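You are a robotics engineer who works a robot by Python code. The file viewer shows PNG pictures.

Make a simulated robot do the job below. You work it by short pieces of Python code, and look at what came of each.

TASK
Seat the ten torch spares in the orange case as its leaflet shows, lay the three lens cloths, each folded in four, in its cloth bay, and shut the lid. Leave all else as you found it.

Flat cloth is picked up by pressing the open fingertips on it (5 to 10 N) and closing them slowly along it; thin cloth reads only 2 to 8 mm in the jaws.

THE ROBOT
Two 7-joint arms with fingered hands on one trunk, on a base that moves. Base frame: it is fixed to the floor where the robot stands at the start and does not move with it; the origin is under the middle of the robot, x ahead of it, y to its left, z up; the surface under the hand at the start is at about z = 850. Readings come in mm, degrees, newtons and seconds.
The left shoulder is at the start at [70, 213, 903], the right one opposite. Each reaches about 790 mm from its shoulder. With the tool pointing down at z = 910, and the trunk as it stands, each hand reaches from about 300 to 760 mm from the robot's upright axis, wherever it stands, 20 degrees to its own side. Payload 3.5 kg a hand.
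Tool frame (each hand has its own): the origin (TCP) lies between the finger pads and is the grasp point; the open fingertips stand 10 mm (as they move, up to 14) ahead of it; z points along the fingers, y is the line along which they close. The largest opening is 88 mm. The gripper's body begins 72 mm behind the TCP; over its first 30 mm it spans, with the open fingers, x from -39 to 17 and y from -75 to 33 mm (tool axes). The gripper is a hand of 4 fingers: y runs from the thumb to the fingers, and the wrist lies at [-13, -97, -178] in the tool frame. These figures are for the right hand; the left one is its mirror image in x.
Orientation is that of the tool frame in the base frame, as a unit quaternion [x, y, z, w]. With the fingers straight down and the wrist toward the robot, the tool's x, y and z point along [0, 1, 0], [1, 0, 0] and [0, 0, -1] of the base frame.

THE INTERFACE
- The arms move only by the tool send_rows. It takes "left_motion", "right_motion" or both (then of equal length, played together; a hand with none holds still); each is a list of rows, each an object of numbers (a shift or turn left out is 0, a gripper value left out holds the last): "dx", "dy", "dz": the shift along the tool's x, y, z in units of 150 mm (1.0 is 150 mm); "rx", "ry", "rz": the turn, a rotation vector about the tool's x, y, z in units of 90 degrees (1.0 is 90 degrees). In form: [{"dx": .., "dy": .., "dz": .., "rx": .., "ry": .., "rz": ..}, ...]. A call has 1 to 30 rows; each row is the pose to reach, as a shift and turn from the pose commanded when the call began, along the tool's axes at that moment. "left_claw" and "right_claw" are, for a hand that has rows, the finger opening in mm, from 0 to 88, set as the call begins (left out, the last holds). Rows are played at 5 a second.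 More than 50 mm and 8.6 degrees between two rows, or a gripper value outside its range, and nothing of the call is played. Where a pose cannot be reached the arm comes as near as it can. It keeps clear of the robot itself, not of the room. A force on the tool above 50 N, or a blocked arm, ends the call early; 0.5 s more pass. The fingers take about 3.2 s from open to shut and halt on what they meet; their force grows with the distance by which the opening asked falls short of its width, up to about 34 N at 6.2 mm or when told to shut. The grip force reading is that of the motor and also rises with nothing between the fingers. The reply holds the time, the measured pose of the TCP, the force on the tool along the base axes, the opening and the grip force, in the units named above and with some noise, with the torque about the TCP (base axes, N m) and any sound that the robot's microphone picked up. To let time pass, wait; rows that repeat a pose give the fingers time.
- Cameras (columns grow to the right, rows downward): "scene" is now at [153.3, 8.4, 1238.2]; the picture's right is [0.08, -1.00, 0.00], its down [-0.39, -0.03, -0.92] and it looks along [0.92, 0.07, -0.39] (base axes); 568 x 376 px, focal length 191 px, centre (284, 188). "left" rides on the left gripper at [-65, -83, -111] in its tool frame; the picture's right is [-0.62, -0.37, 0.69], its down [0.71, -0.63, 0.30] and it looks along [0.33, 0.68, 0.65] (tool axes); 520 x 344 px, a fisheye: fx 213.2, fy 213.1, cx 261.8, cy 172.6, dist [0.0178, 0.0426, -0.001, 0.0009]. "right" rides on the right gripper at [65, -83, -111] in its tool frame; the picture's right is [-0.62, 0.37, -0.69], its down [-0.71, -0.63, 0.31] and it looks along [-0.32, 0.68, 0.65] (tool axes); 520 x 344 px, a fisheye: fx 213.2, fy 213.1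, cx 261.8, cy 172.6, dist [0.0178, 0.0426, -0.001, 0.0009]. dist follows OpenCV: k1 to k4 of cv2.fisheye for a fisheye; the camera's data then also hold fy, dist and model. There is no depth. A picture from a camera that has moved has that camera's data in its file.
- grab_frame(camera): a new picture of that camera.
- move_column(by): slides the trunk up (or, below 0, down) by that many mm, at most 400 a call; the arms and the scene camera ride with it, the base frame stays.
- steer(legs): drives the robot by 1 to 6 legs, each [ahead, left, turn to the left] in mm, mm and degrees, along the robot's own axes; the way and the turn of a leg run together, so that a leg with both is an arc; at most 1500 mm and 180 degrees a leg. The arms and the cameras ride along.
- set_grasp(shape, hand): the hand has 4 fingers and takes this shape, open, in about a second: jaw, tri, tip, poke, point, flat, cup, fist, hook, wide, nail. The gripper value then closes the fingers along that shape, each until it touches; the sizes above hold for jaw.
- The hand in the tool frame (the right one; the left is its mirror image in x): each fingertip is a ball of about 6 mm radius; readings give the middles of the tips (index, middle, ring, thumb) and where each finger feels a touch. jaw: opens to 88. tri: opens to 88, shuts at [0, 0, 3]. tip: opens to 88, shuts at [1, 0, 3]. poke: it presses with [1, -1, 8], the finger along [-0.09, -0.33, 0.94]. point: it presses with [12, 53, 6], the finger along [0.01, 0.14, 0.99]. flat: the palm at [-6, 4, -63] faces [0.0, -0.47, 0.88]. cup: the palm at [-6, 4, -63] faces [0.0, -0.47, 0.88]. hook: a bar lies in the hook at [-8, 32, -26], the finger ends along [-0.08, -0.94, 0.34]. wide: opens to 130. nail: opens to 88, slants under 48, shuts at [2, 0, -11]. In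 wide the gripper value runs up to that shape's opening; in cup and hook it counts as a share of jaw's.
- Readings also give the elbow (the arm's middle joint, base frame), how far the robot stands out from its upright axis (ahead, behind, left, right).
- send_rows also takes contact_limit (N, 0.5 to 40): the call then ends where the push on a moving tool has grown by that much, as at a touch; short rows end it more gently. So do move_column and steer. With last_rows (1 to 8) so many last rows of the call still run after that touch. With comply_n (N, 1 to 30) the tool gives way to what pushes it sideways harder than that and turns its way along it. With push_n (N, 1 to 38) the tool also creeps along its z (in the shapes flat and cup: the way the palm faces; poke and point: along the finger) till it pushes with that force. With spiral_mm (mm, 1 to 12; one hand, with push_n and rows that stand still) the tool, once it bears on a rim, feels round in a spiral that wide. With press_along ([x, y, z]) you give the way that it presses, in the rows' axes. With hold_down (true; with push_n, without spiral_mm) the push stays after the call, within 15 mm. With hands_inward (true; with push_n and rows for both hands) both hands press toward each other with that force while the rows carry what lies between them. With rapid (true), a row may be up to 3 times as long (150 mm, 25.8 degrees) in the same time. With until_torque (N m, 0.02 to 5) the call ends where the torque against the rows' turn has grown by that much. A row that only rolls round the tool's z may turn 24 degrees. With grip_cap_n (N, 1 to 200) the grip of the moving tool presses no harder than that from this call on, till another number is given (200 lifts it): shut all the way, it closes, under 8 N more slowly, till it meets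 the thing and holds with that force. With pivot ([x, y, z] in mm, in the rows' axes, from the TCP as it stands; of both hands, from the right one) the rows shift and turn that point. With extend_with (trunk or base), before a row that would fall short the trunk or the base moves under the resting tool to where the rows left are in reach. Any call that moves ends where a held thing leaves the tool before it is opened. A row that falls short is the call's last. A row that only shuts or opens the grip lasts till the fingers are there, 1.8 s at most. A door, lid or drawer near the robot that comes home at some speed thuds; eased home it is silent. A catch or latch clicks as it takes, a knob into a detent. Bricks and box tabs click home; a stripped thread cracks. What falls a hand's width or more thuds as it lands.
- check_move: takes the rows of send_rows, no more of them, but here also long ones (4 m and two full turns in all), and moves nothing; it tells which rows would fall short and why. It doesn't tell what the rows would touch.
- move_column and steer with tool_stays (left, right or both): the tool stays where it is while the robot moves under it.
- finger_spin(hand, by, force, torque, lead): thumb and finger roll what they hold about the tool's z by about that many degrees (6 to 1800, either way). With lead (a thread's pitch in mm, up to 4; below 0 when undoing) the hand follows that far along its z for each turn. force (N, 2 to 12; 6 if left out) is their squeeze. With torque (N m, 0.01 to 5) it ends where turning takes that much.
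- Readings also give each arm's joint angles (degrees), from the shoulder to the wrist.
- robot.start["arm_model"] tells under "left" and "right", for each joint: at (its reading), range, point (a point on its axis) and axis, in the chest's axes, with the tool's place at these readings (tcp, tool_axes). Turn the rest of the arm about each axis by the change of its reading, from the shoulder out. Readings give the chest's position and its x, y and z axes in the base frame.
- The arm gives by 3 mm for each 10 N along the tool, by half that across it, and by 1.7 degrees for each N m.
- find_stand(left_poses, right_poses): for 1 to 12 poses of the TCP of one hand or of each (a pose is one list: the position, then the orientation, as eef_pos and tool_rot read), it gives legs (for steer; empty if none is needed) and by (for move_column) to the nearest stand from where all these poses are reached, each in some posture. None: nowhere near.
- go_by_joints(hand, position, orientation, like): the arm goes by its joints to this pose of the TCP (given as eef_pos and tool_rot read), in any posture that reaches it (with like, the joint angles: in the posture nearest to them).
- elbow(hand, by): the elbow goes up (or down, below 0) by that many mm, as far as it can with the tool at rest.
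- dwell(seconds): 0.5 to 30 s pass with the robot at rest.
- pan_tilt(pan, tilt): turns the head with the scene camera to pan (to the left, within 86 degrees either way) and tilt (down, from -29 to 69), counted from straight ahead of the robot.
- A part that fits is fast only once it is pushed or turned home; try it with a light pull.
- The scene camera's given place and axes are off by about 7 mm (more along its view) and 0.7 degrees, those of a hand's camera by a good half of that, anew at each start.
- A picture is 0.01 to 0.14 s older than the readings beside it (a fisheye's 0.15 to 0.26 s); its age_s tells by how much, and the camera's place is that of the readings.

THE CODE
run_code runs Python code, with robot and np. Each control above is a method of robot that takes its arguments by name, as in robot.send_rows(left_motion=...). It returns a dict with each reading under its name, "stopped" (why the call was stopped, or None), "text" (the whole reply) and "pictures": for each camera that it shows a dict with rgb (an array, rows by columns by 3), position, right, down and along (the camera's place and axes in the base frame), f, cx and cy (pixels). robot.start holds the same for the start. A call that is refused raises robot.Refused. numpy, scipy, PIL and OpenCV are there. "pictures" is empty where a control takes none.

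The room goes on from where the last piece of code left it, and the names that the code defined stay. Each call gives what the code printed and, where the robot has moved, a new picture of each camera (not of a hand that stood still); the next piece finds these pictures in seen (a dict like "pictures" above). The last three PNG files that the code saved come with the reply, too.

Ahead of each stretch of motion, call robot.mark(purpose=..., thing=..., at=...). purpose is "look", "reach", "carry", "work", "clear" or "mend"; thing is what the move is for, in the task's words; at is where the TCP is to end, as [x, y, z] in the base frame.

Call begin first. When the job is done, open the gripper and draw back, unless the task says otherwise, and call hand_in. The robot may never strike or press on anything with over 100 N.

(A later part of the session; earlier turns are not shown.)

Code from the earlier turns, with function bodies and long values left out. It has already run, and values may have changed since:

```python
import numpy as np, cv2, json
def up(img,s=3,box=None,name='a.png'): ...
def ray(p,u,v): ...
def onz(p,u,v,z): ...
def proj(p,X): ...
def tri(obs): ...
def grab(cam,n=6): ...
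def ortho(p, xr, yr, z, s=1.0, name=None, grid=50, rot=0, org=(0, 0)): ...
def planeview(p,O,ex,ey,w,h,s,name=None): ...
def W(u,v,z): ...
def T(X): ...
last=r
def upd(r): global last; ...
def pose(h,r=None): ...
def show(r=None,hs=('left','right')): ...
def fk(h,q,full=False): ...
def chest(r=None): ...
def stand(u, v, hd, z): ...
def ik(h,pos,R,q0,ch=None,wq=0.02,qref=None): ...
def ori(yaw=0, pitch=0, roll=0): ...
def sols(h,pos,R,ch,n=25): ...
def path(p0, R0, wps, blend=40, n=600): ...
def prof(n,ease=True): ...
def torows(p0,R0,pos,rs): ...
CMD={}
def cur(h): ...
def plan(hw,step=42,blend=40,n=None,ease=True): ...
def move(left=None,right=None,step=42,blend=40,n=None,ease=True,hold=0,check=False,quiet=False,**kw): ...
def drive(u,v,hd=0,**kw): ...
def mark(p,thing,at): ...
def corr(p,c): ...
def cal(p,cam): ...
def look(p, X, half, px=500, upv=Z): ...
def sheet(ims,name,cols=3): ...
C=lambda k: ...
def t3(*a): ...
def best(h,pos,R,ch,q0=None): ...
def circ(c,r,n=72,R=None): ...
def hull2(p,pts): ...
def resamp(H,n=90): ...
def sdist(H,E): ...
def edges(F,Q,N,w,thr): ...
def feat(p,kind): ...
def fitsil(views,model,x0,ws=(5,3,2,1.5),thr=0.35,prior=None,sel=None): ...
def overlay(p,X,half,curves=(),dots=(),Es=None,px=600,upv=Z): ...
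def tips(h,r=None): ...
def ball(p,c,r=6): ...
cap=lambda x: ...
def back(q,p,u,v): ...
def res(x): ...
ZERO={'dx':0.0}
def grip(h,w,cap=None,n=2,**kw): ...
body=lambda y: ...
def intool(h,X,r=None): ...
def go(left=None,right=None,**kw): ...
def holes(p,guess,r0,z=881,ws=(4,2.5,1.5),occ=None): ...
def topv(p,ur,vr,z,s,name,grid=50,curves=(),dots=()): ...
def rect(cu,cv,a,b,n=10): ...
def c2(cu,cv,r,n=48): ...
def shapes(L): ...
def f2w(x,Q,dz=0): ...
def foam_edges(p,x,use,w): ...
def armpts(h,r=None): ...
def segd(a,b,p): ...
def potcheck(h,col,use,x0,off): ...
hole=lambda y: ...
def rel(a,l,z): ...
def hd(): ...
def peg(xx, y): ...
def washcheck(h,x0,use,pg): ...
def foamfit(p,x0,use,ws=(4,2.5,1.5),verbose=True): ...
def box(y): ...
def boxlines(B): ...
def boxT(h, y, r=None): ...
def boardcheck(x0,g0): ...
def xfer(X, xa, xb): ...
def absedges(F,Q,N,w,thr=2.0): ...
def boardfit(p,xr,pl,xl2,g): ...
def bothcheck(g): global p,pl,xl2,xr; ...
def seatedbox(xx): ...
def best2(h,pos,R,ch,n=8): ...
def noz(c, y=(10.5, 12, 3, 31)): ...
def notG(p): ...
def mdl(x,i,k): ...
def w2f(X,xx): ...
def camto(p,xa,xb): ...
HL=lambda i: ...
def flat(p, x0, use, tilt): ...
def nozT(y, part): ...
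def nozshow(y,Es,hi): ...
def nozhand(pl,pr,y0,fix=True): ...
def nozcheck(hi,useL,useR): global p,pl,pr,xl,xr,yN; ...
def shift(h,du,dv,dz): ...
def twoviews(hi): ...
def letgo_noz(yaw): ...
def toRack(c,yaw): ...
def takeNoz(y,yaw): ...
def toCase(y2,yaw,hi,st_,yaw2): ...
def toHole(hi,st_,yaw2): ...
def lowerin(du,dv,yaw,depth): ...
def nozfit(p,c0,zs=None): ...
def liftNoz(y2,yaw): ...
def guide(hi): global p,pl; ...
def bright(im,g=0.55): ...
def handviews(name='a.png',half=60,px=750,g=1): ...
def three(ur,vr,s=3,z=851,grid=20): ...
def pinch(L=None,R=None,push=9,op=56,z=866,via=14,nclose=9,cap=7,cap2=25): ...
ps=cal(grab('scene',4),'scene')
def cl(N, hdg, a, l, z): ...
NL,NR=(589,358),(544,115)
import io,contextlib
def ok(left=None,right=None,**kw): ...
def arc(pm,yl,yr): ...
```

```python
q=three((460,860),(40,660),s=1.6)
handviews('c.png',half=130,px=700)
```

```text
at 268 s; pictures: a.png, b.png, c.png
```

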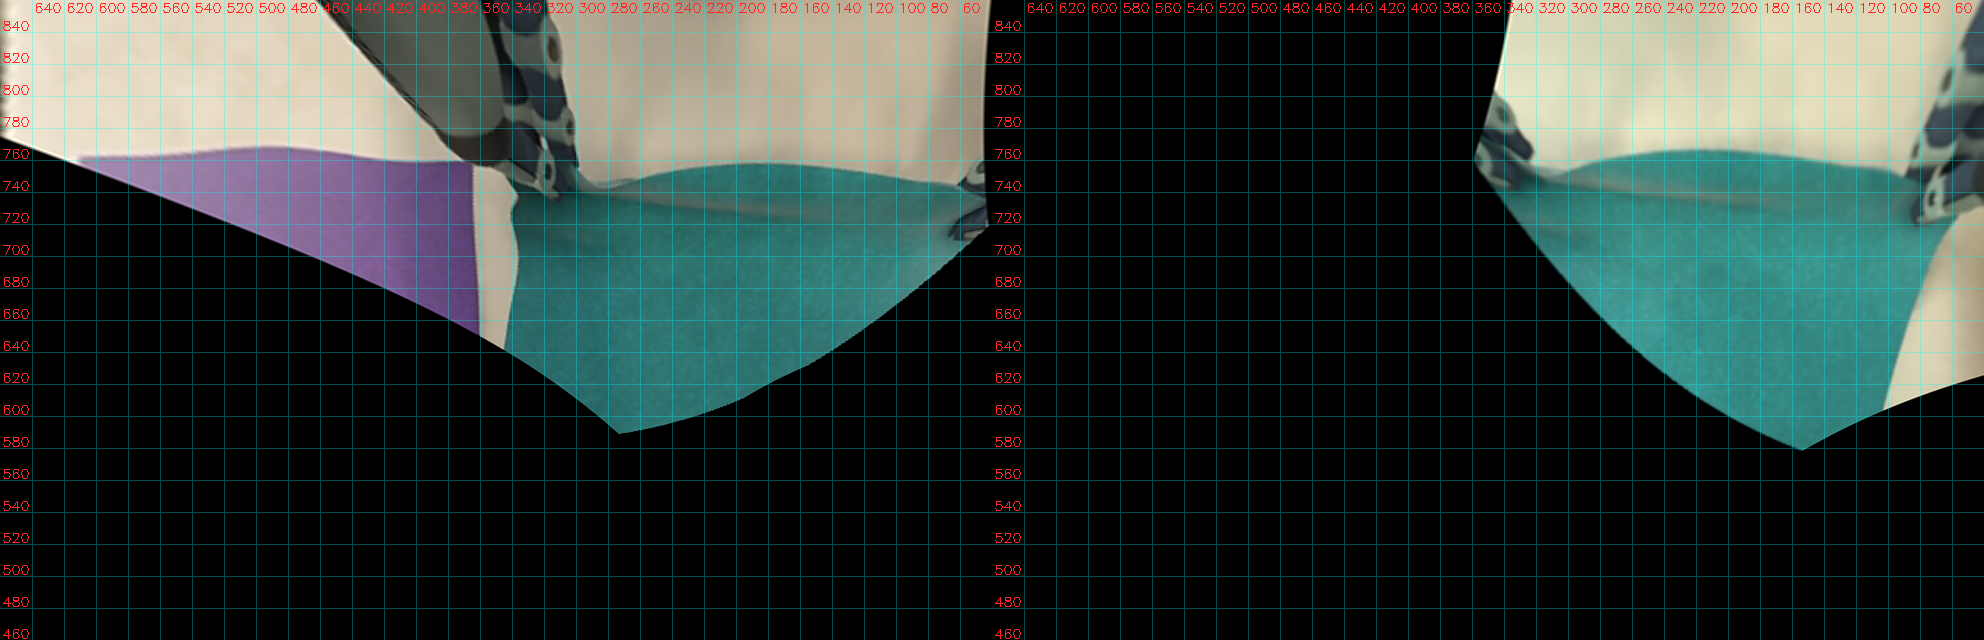

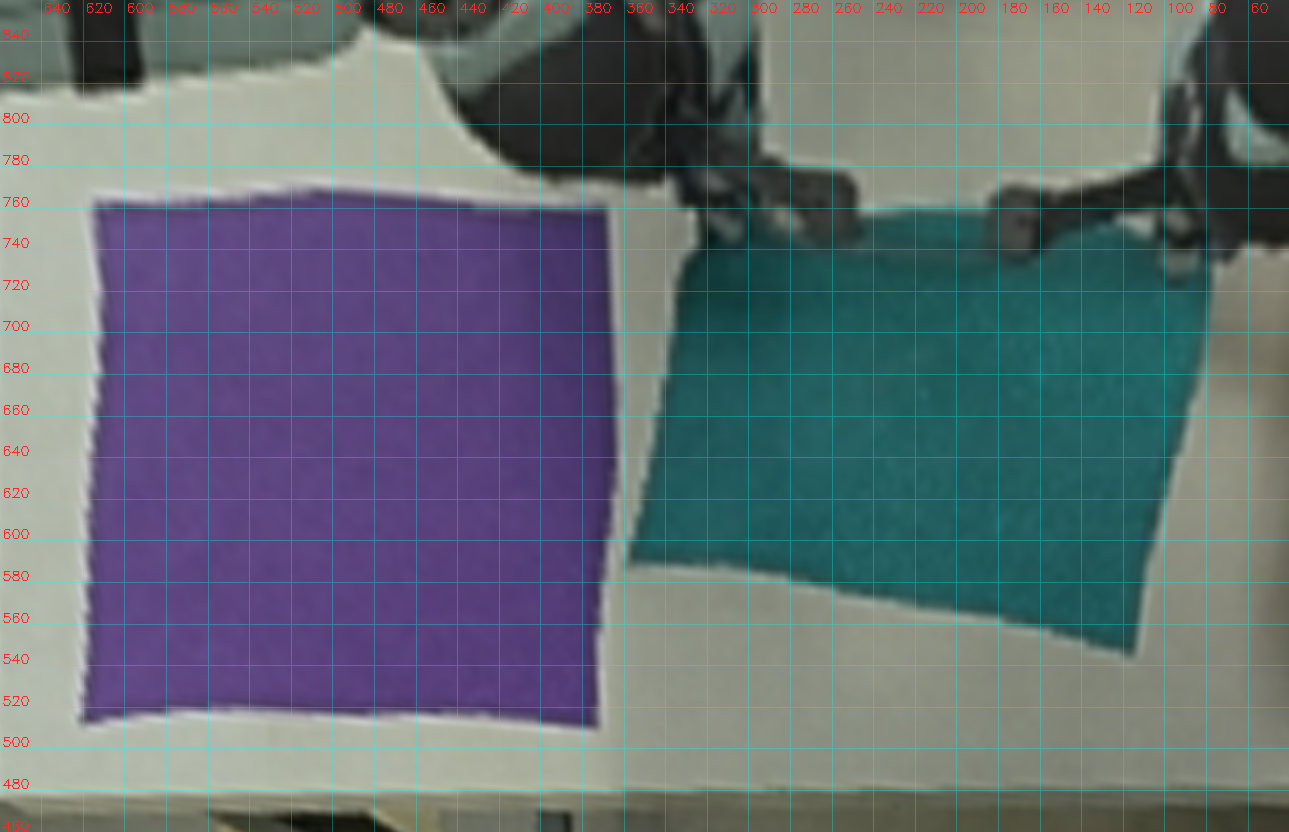

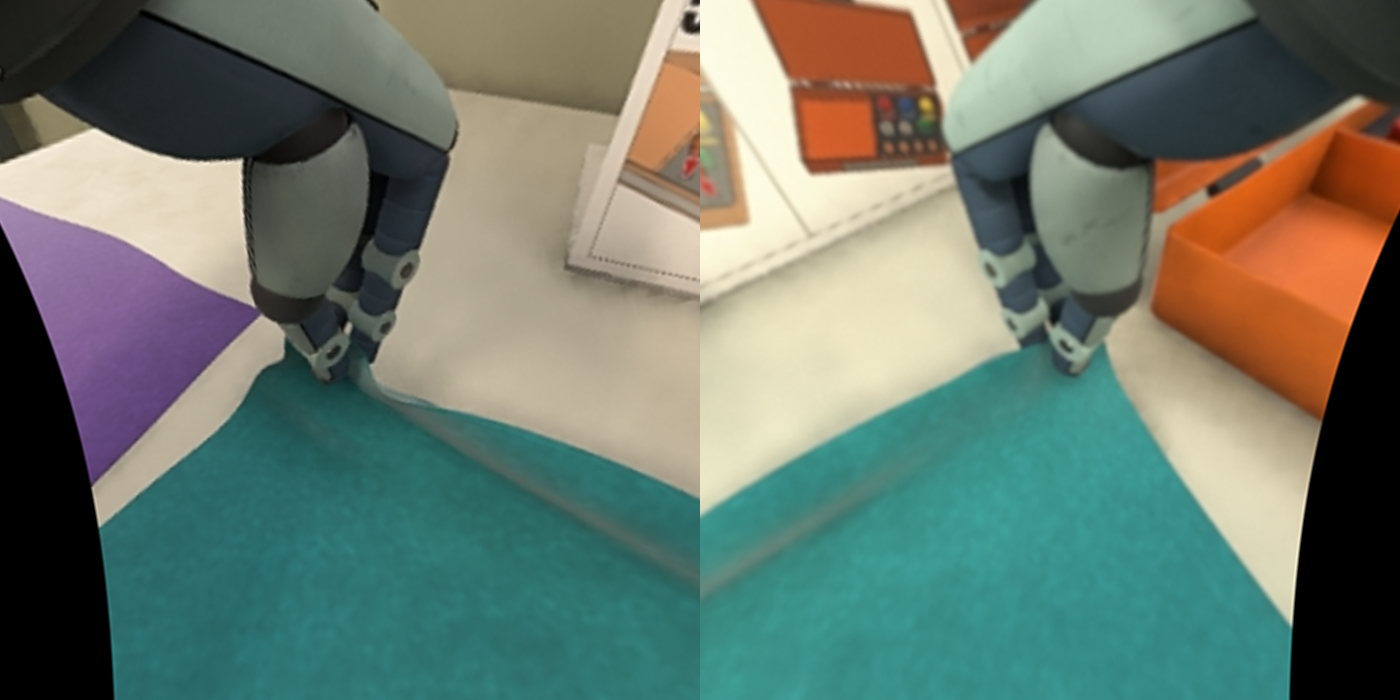

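```python
a=arc(12,-12,-3)
mark('work','lens cloth (teal): first fold',a['left'][-1][0])
r=go(**a,step=16,blend=25)
q=three((460,860),(40,660),s=1.6)
handviews('c.png',half=130,px=700)
```

```text
t 270.4 stopped: None base [92.5, 239.7, 17.8] chest z 1181.5
left uvz [625.5 324.4 899.9] q [0.666, 0.739, 0.077, 0.072] F [0.6, 0.1, -0.5] M [-0.05, 0.01, -0.04] w 0.0 g 18.4 J [106.6, 38.4, 51.6, 130.3, 39.3, 53.3, -27.8] elb [ 471.7  580.  1234. ]
right uvz [590.3 133.1 901.9] q [0.608, 0.787, 0.083, 0.063] F [0.0, 0.8, 0.2] M [-0.07, 0.01, -0.06] w 0.0 g 17.9 J [122.9, -15.0, 39.6, 131.0, 64.2, 39.3, 56.0] elb [ 479.8   82.9 1315. ]
  > left joints allow a turn about the tool's z of: [0.0, 0.0]
  > right joints allow a turn about the tool's z of: [30.0, -10.0]
at 271 s; pictures: scene, right, left, a.png, b.png, c.png
```

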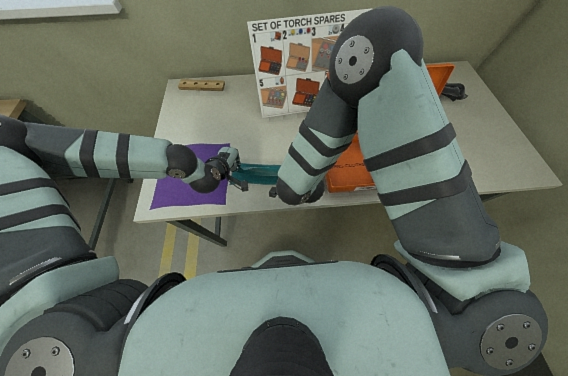

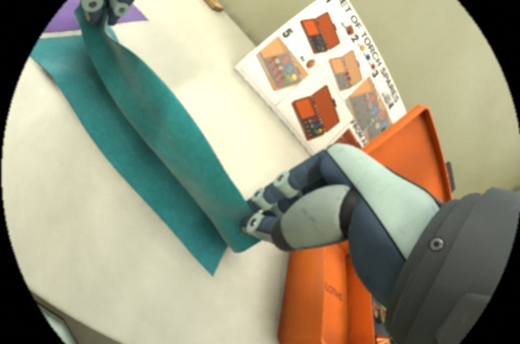

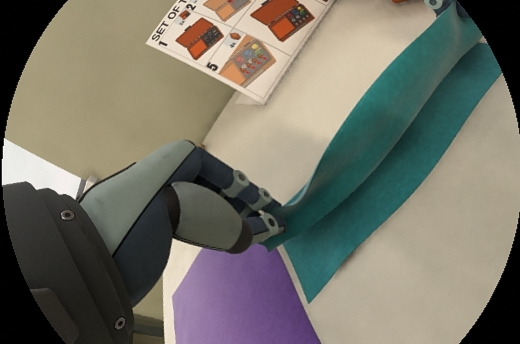

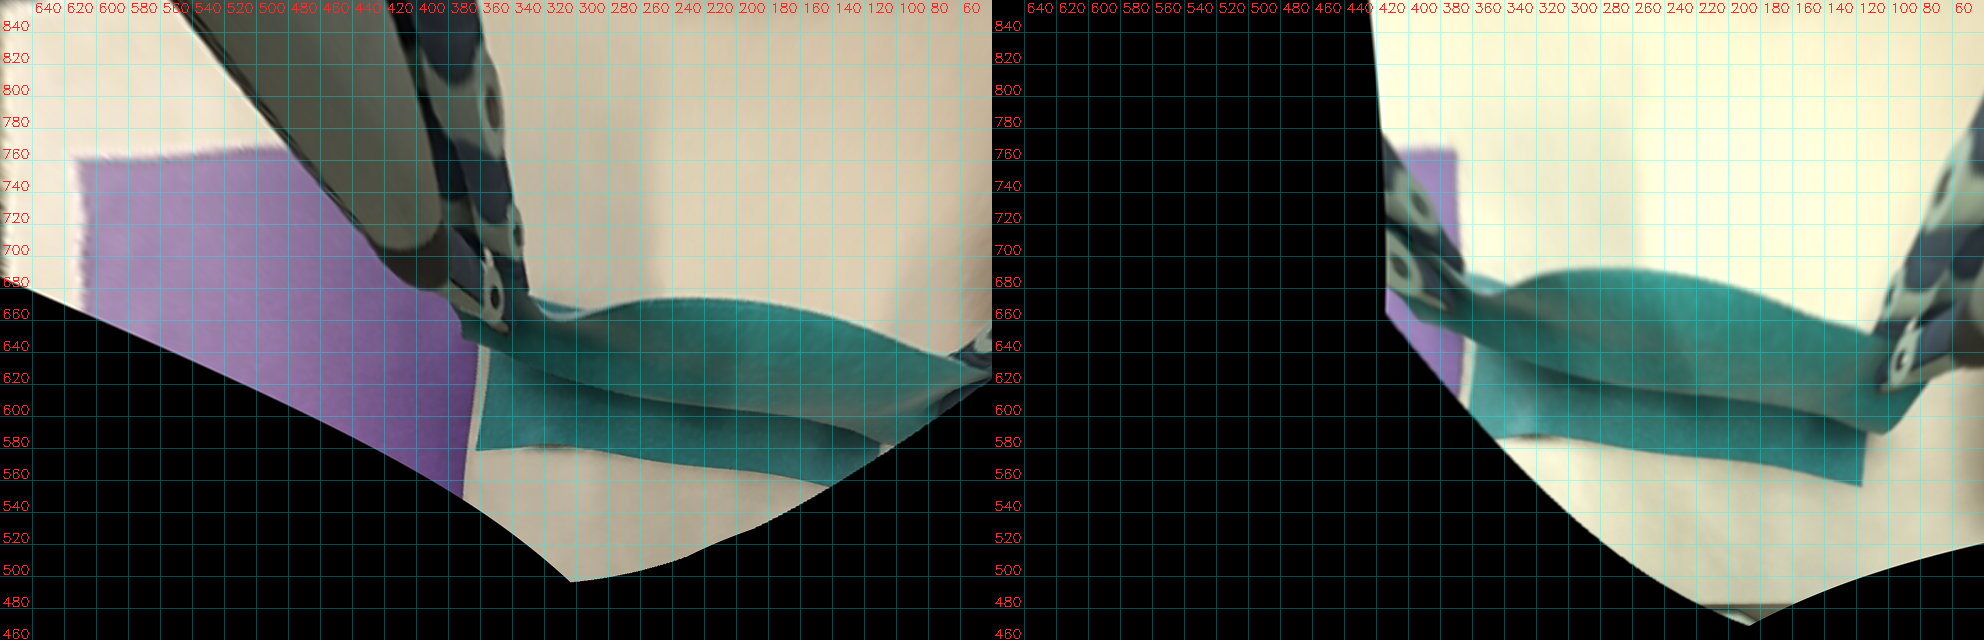

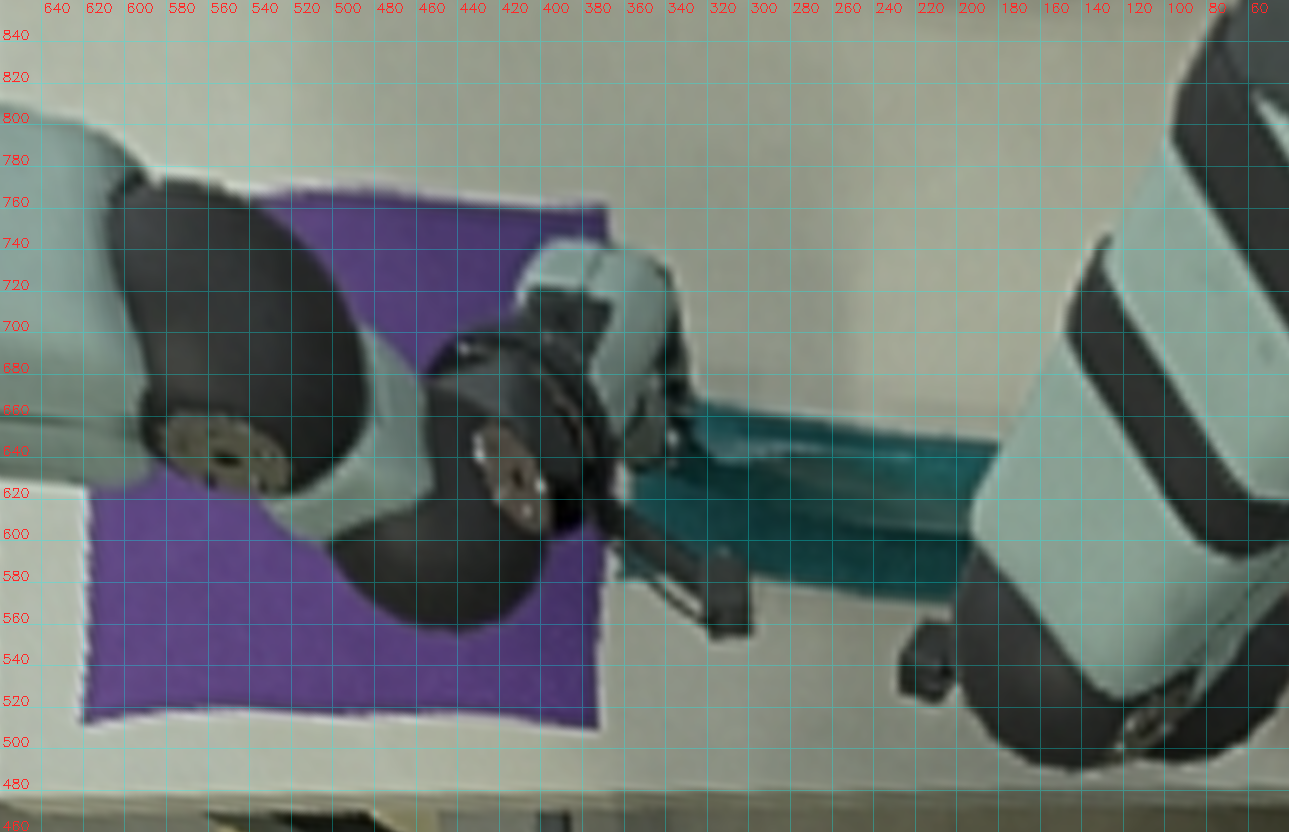

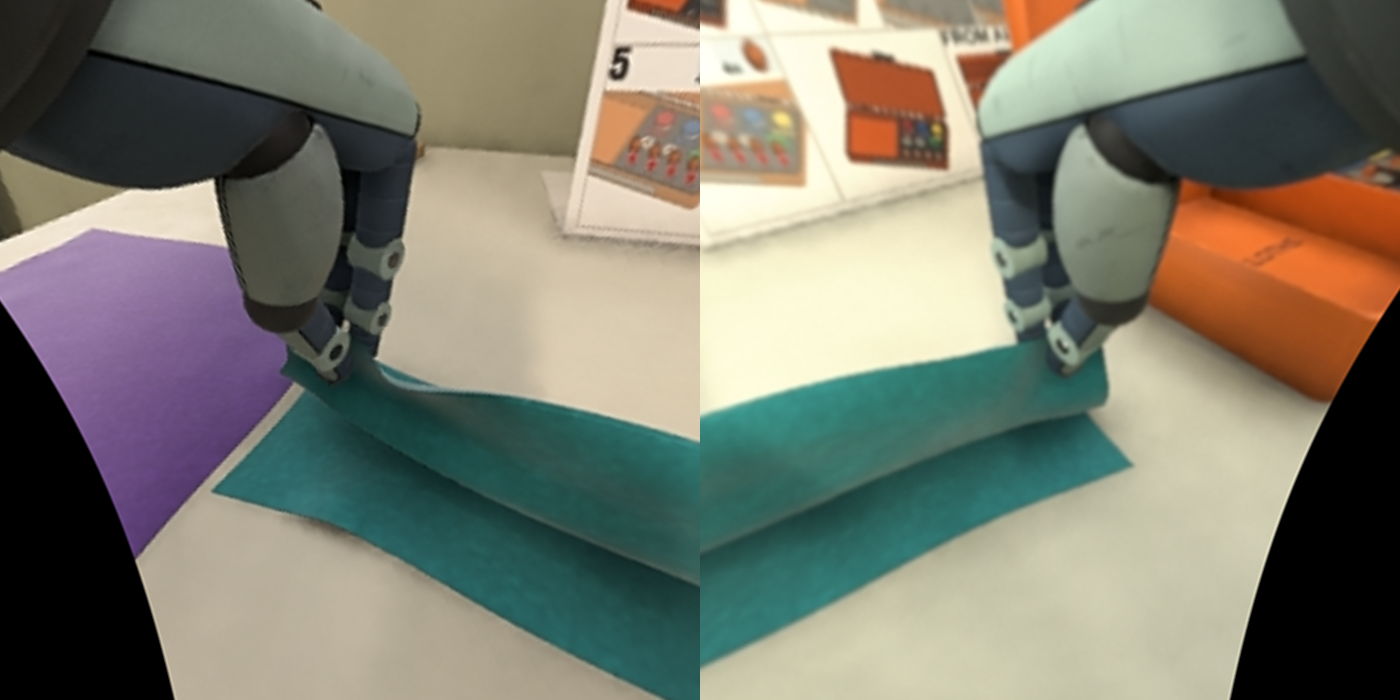

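```python
qL=cal(grab('left',8),'left'); qR=cal(grab('right',8),'right'); qS=cal(grab('scene',8),'scene')
XL=W(625,335,875); XR=W(590,125,875)
v1=look(qL,XL,70,700); v2=look(qR,XL,70,700); v3=look(qL,XR,70,700); v4=look(qR,XR,70,700)
sheet([bright(v['rgb'],1.3) for v in (v1,v2,v3,v4)],'a.png',2)
print(T(qS['position']),T(qL['position']),T(qR['position']))
```

```text
[ 282.3  195.6 1447.7] [509.2 280.7 991.2] [490.3 206.9 996.9]
at 271 s; pictures: a.png
```

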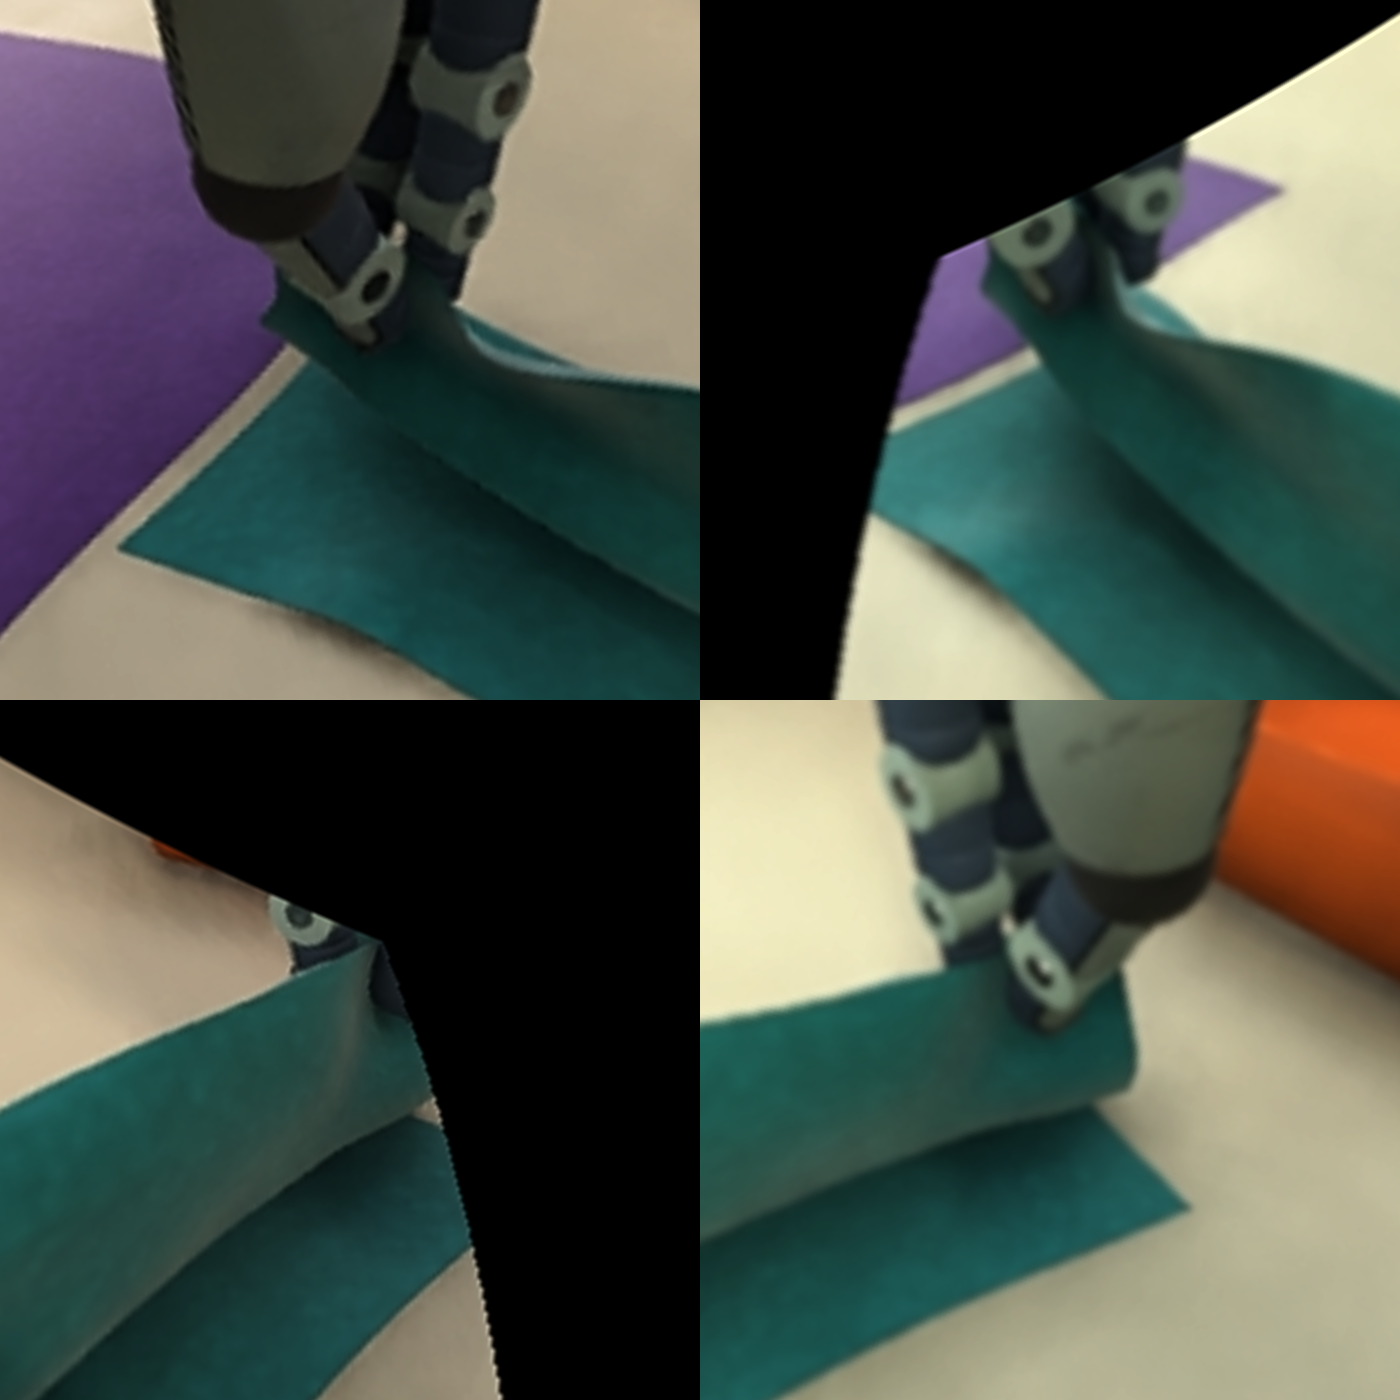

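```python
L=[(cl(NL,-10,100,-29,915),ori(-11,6)),(cl(NL,-10,150,-32,893),ori(-9,0)),(cl(NL,-10,182,-34,868),ori(-9,0))]
R=[(cl(NR,-10,108,23,917),ori(-3,6)),(cl(NR,-10,162,20,896),ori(-3,0)),(cl(NR,-10,196,18,871),ori(-3,0))]
mark('mend','lens cloth (teal): lay back flat',L[-1][0])
r=go(left=L,right=R,step=18,blend=25)
L=[(cl(NL,-10,200,-35,868),ori(-9,0))]; R=[(cl(NR,-10,214,17,871),ori(-3,0))]
r=go(left=L,right=R,n=9,ease=False,left_claw=56,right_claw=56)
q=three((460,860),(40,660),s=1.6)
handviews('c.png',half=130,px=700)
```

```text
t 273.6 stopped: None base [92.5, 239.7, 17.8] chest z 1181.6
left uvz [761.9 292.1 867.7] q [0.653, 0.757, 0.001, -0.001] F [0.2, -0.9, 0.9] M [0.02, 0.02, 0.0] w 0.0 g 17.9 J [100.3, 19.5, 55.6, 85.3, 39.4, 19.2, -34.7] elb [ 515.9  491.5 1216.8]
right uvz [739.4  97.7 870.4] q [0.609, 0.793, -0.002, 0.0] F [-0.1, 1.0, 0.1] M [-0.04, 0.0, -0.05] w 0.0 g 18.2 J [115.0, 4.3, 30.1, 94.0, 31.6, 15.5, 0.3] elb [ 510.6  -19.  1284. ]
  > left joints allow a turn about the tool's z of: [100.0, -70.0]
  > right joints allow a turn about the tool's z of: [70.0, -130.0]
t 275.6 stopped: None base [92.5, 239.7, 17.8] chest z 1181.6
left uvz [780.1 288.7 867.5] q [0.651, 0.759, 0.0, -0.001] F [0.1, 0.0, 0.0] M [0.0, 0.01, -0.02] w 54.7 g 0.0 J [99.4, 17.0, 55.5, 79.4, 38.9, 16.2, -35.8] elb [ 519.9  478.6 1213.1]
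right uvz [757.8  94.3 870.6] q [0.613, 0.79, 0.002, 0.0] F [-0.1, 0.4, 0.0] M [-0.05, -0.01, -0.05] w 57.1 g 0.1 J [113.7, 4.3, 29.5, 89.6, 30.2, 13.5, -1.4] elb [ 512.5  -18.7 1277. ]
  > left joints allow a turn about the tool's z of: [80.0, -60.0]
  > right joints allow a turn about the tool's z of: [60.0, -110.0]
at 276 s; pictures: scene, right, left, a.png, b.png, c.png
```

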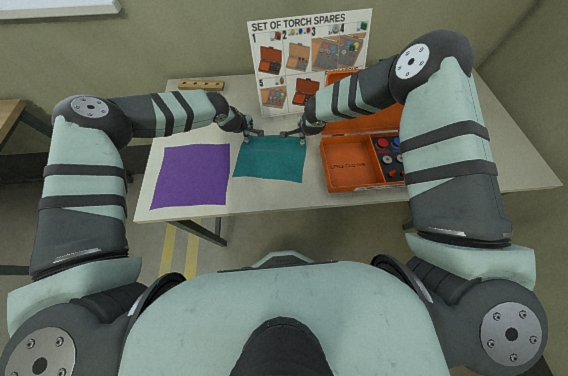

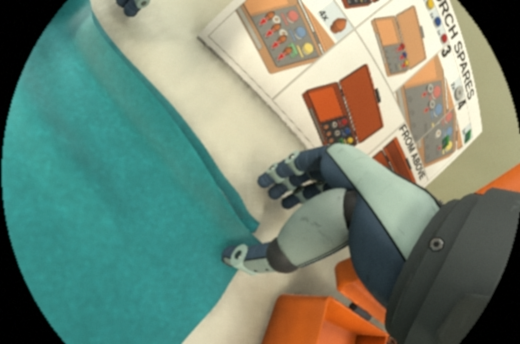

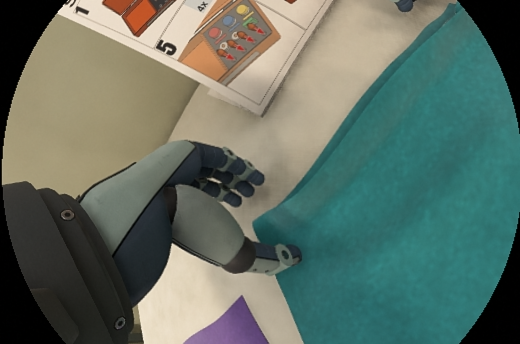

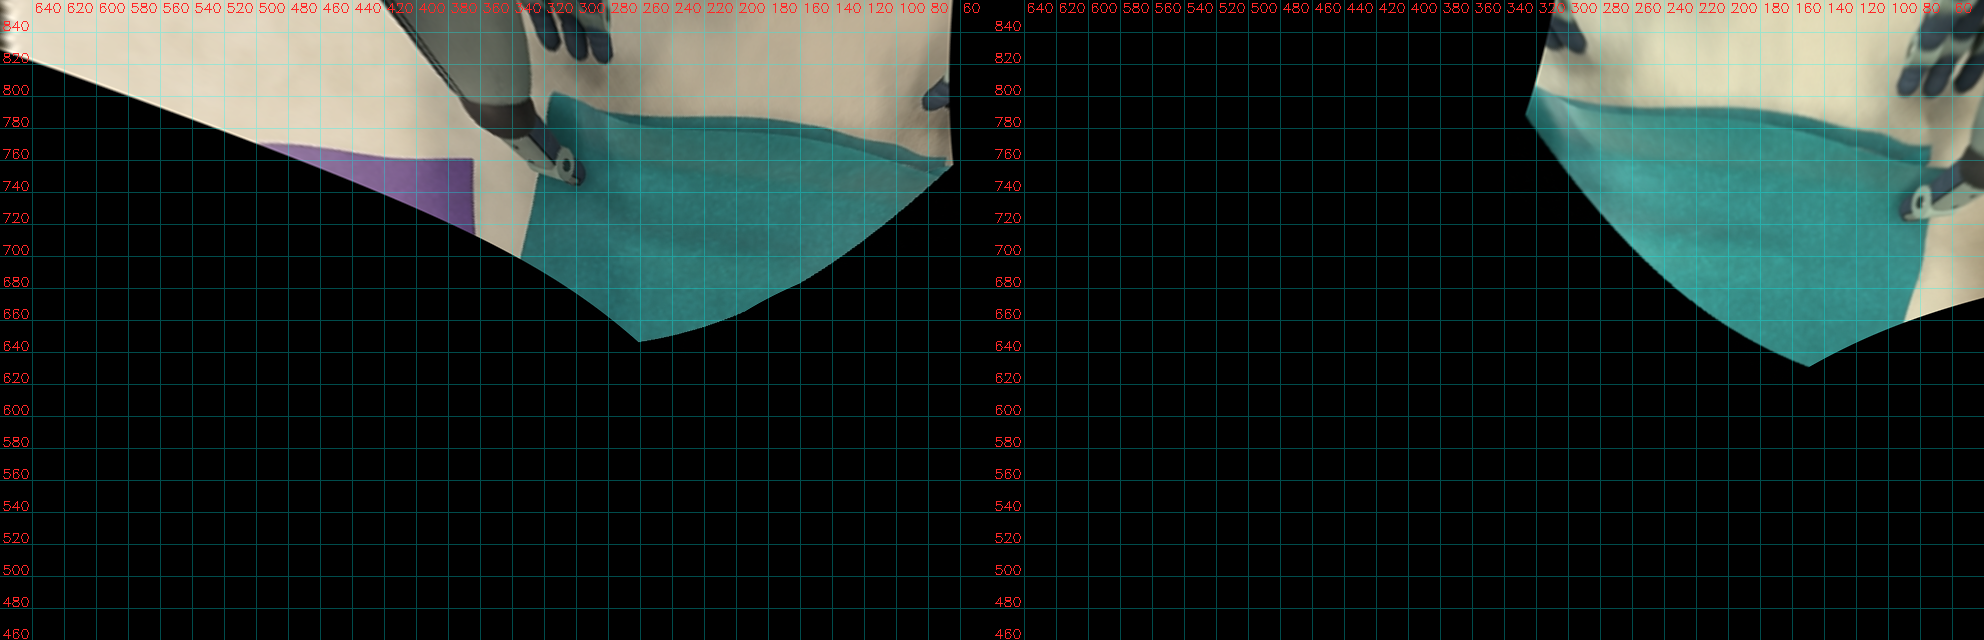

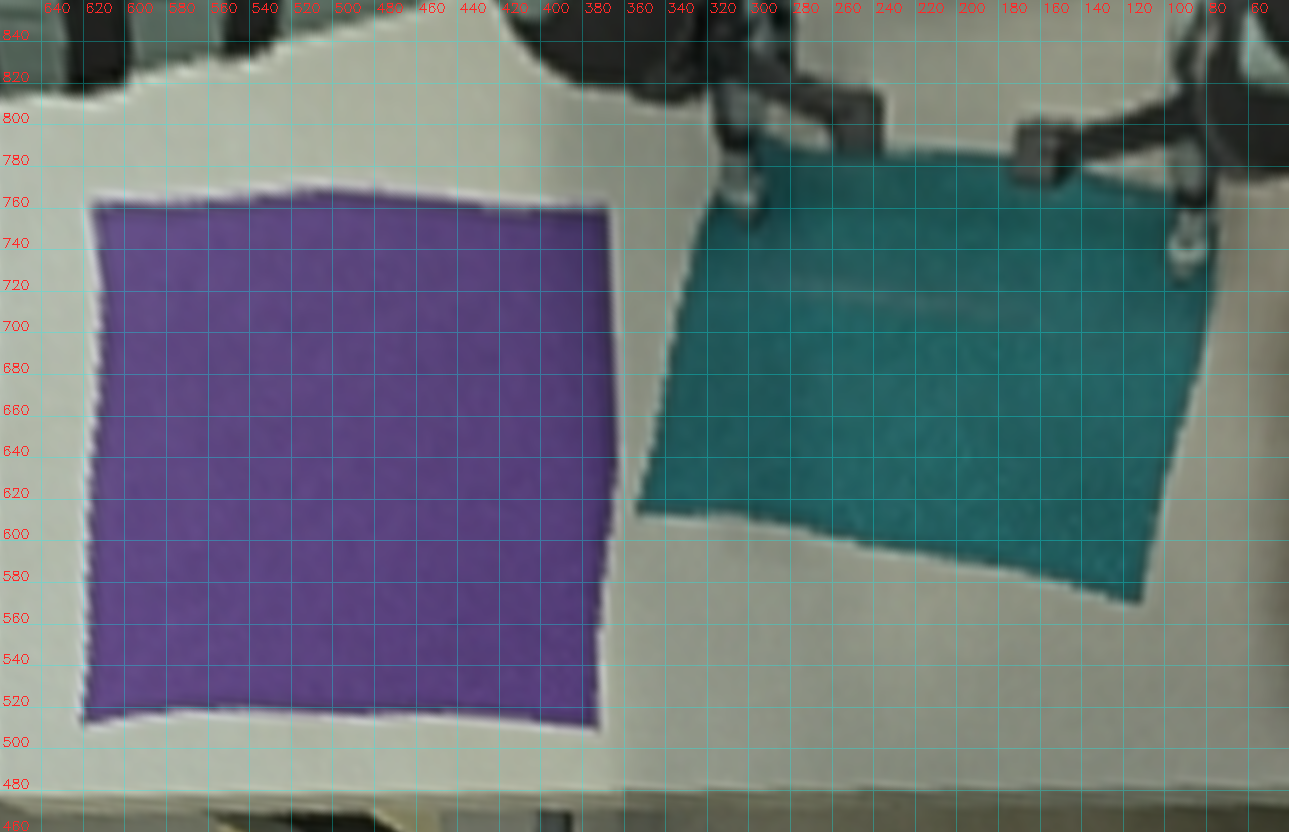

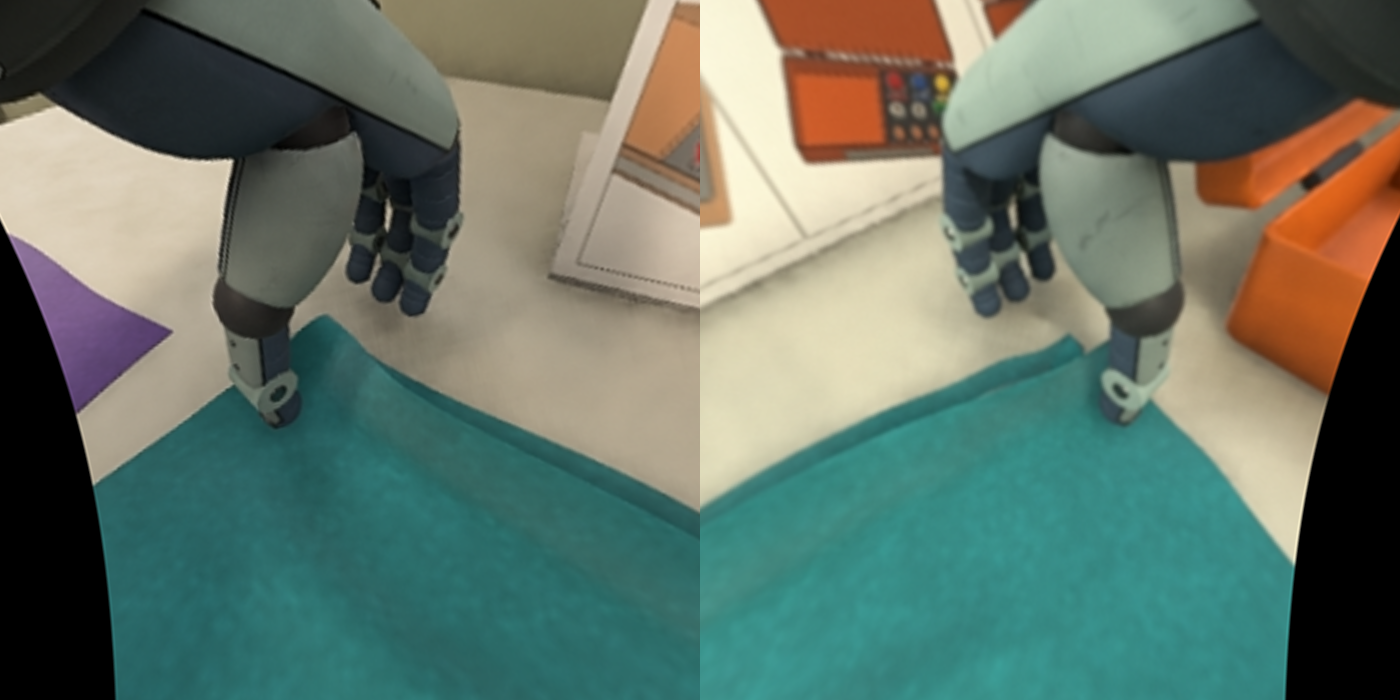

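```python
def press_close(hs,push=9,cap=7,nclose=9,cap2=18):
    r=upd(robot.send_rows(**{h+'_motion':[dict(ZERO)]*5 for h in hs},push_n=push)); show(r,hs); print([r[h+'_fingertips'] for h in hs])
    r=upd(robot.send_rows(**{h+'_motion':[dict(ZERO)]*nclose for h in hs},**{h+'_claw':0 for h in hs},push_n=push,grip_cap_n=cap)); show(r,hs)
    r=upd(robot.send_rows(**{h+'_motion':[dict(ZERO)]*2 for h in hs},**{h+'_claw':0 for h in hs},grip_cap_n=cap2)); show(r,hs); print([r[h+'_fingertips'] for h in hs])
    CMD.clear(); return r
PL=(727,300); PR=(695,108)
L=[(W(776,290,890),ori(-10)),(W(PL[0],PL[1],888),ori(-14)),(W(*PL,866),ori(-14))]
R=[(W(754,95,892),ori(-3)),(W(PR[0],PR[1],890),ori(-6)),(W(*PR,868),ori(-6))]
mark('reach','lens cloth (teal): ends of its midline',L[-1][0])
r=go(left=L,right=R,step=16,blend=14)
q=three((560,860),(40,400),s=2.6)
```

```text
t 277.7 stopped: None base [92.5, 239.7, 17.8] chest z 1181.6
left uvz [727.2 300.1 866.6] q [0.683, 0.73, 0.001, -0.001] F [0.0, 0.0, 0.0] M [0.0, 0.0, -0.01] w 54.7 g 0.0 J [101.9, 25.2, 54.7, 95.9, 37.3, 22.8, -37.5] elb [ 506.6  518.6 1222. ]
right uvz [694.7 108.2 868.7] q [0.632, 0.775, 0.0, 0.0] F [-0.1, 0.2, 0.2] M [-0.03, 0.0, -0.03] w 57.1 g 0.1 J [116.6, 2.8, 33.1, 103.7, 38.8, 21.4, 11.5] elb [ 507.1   -9.7 1292.1]
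  > left joints allow a turn about the tool's z of: [120.0, -70.0]
  > right joints allow a turn about the tool's z of: [80.0, -260.0]
at 278 s; pictures: scene, right, left, a.png, b.png
```

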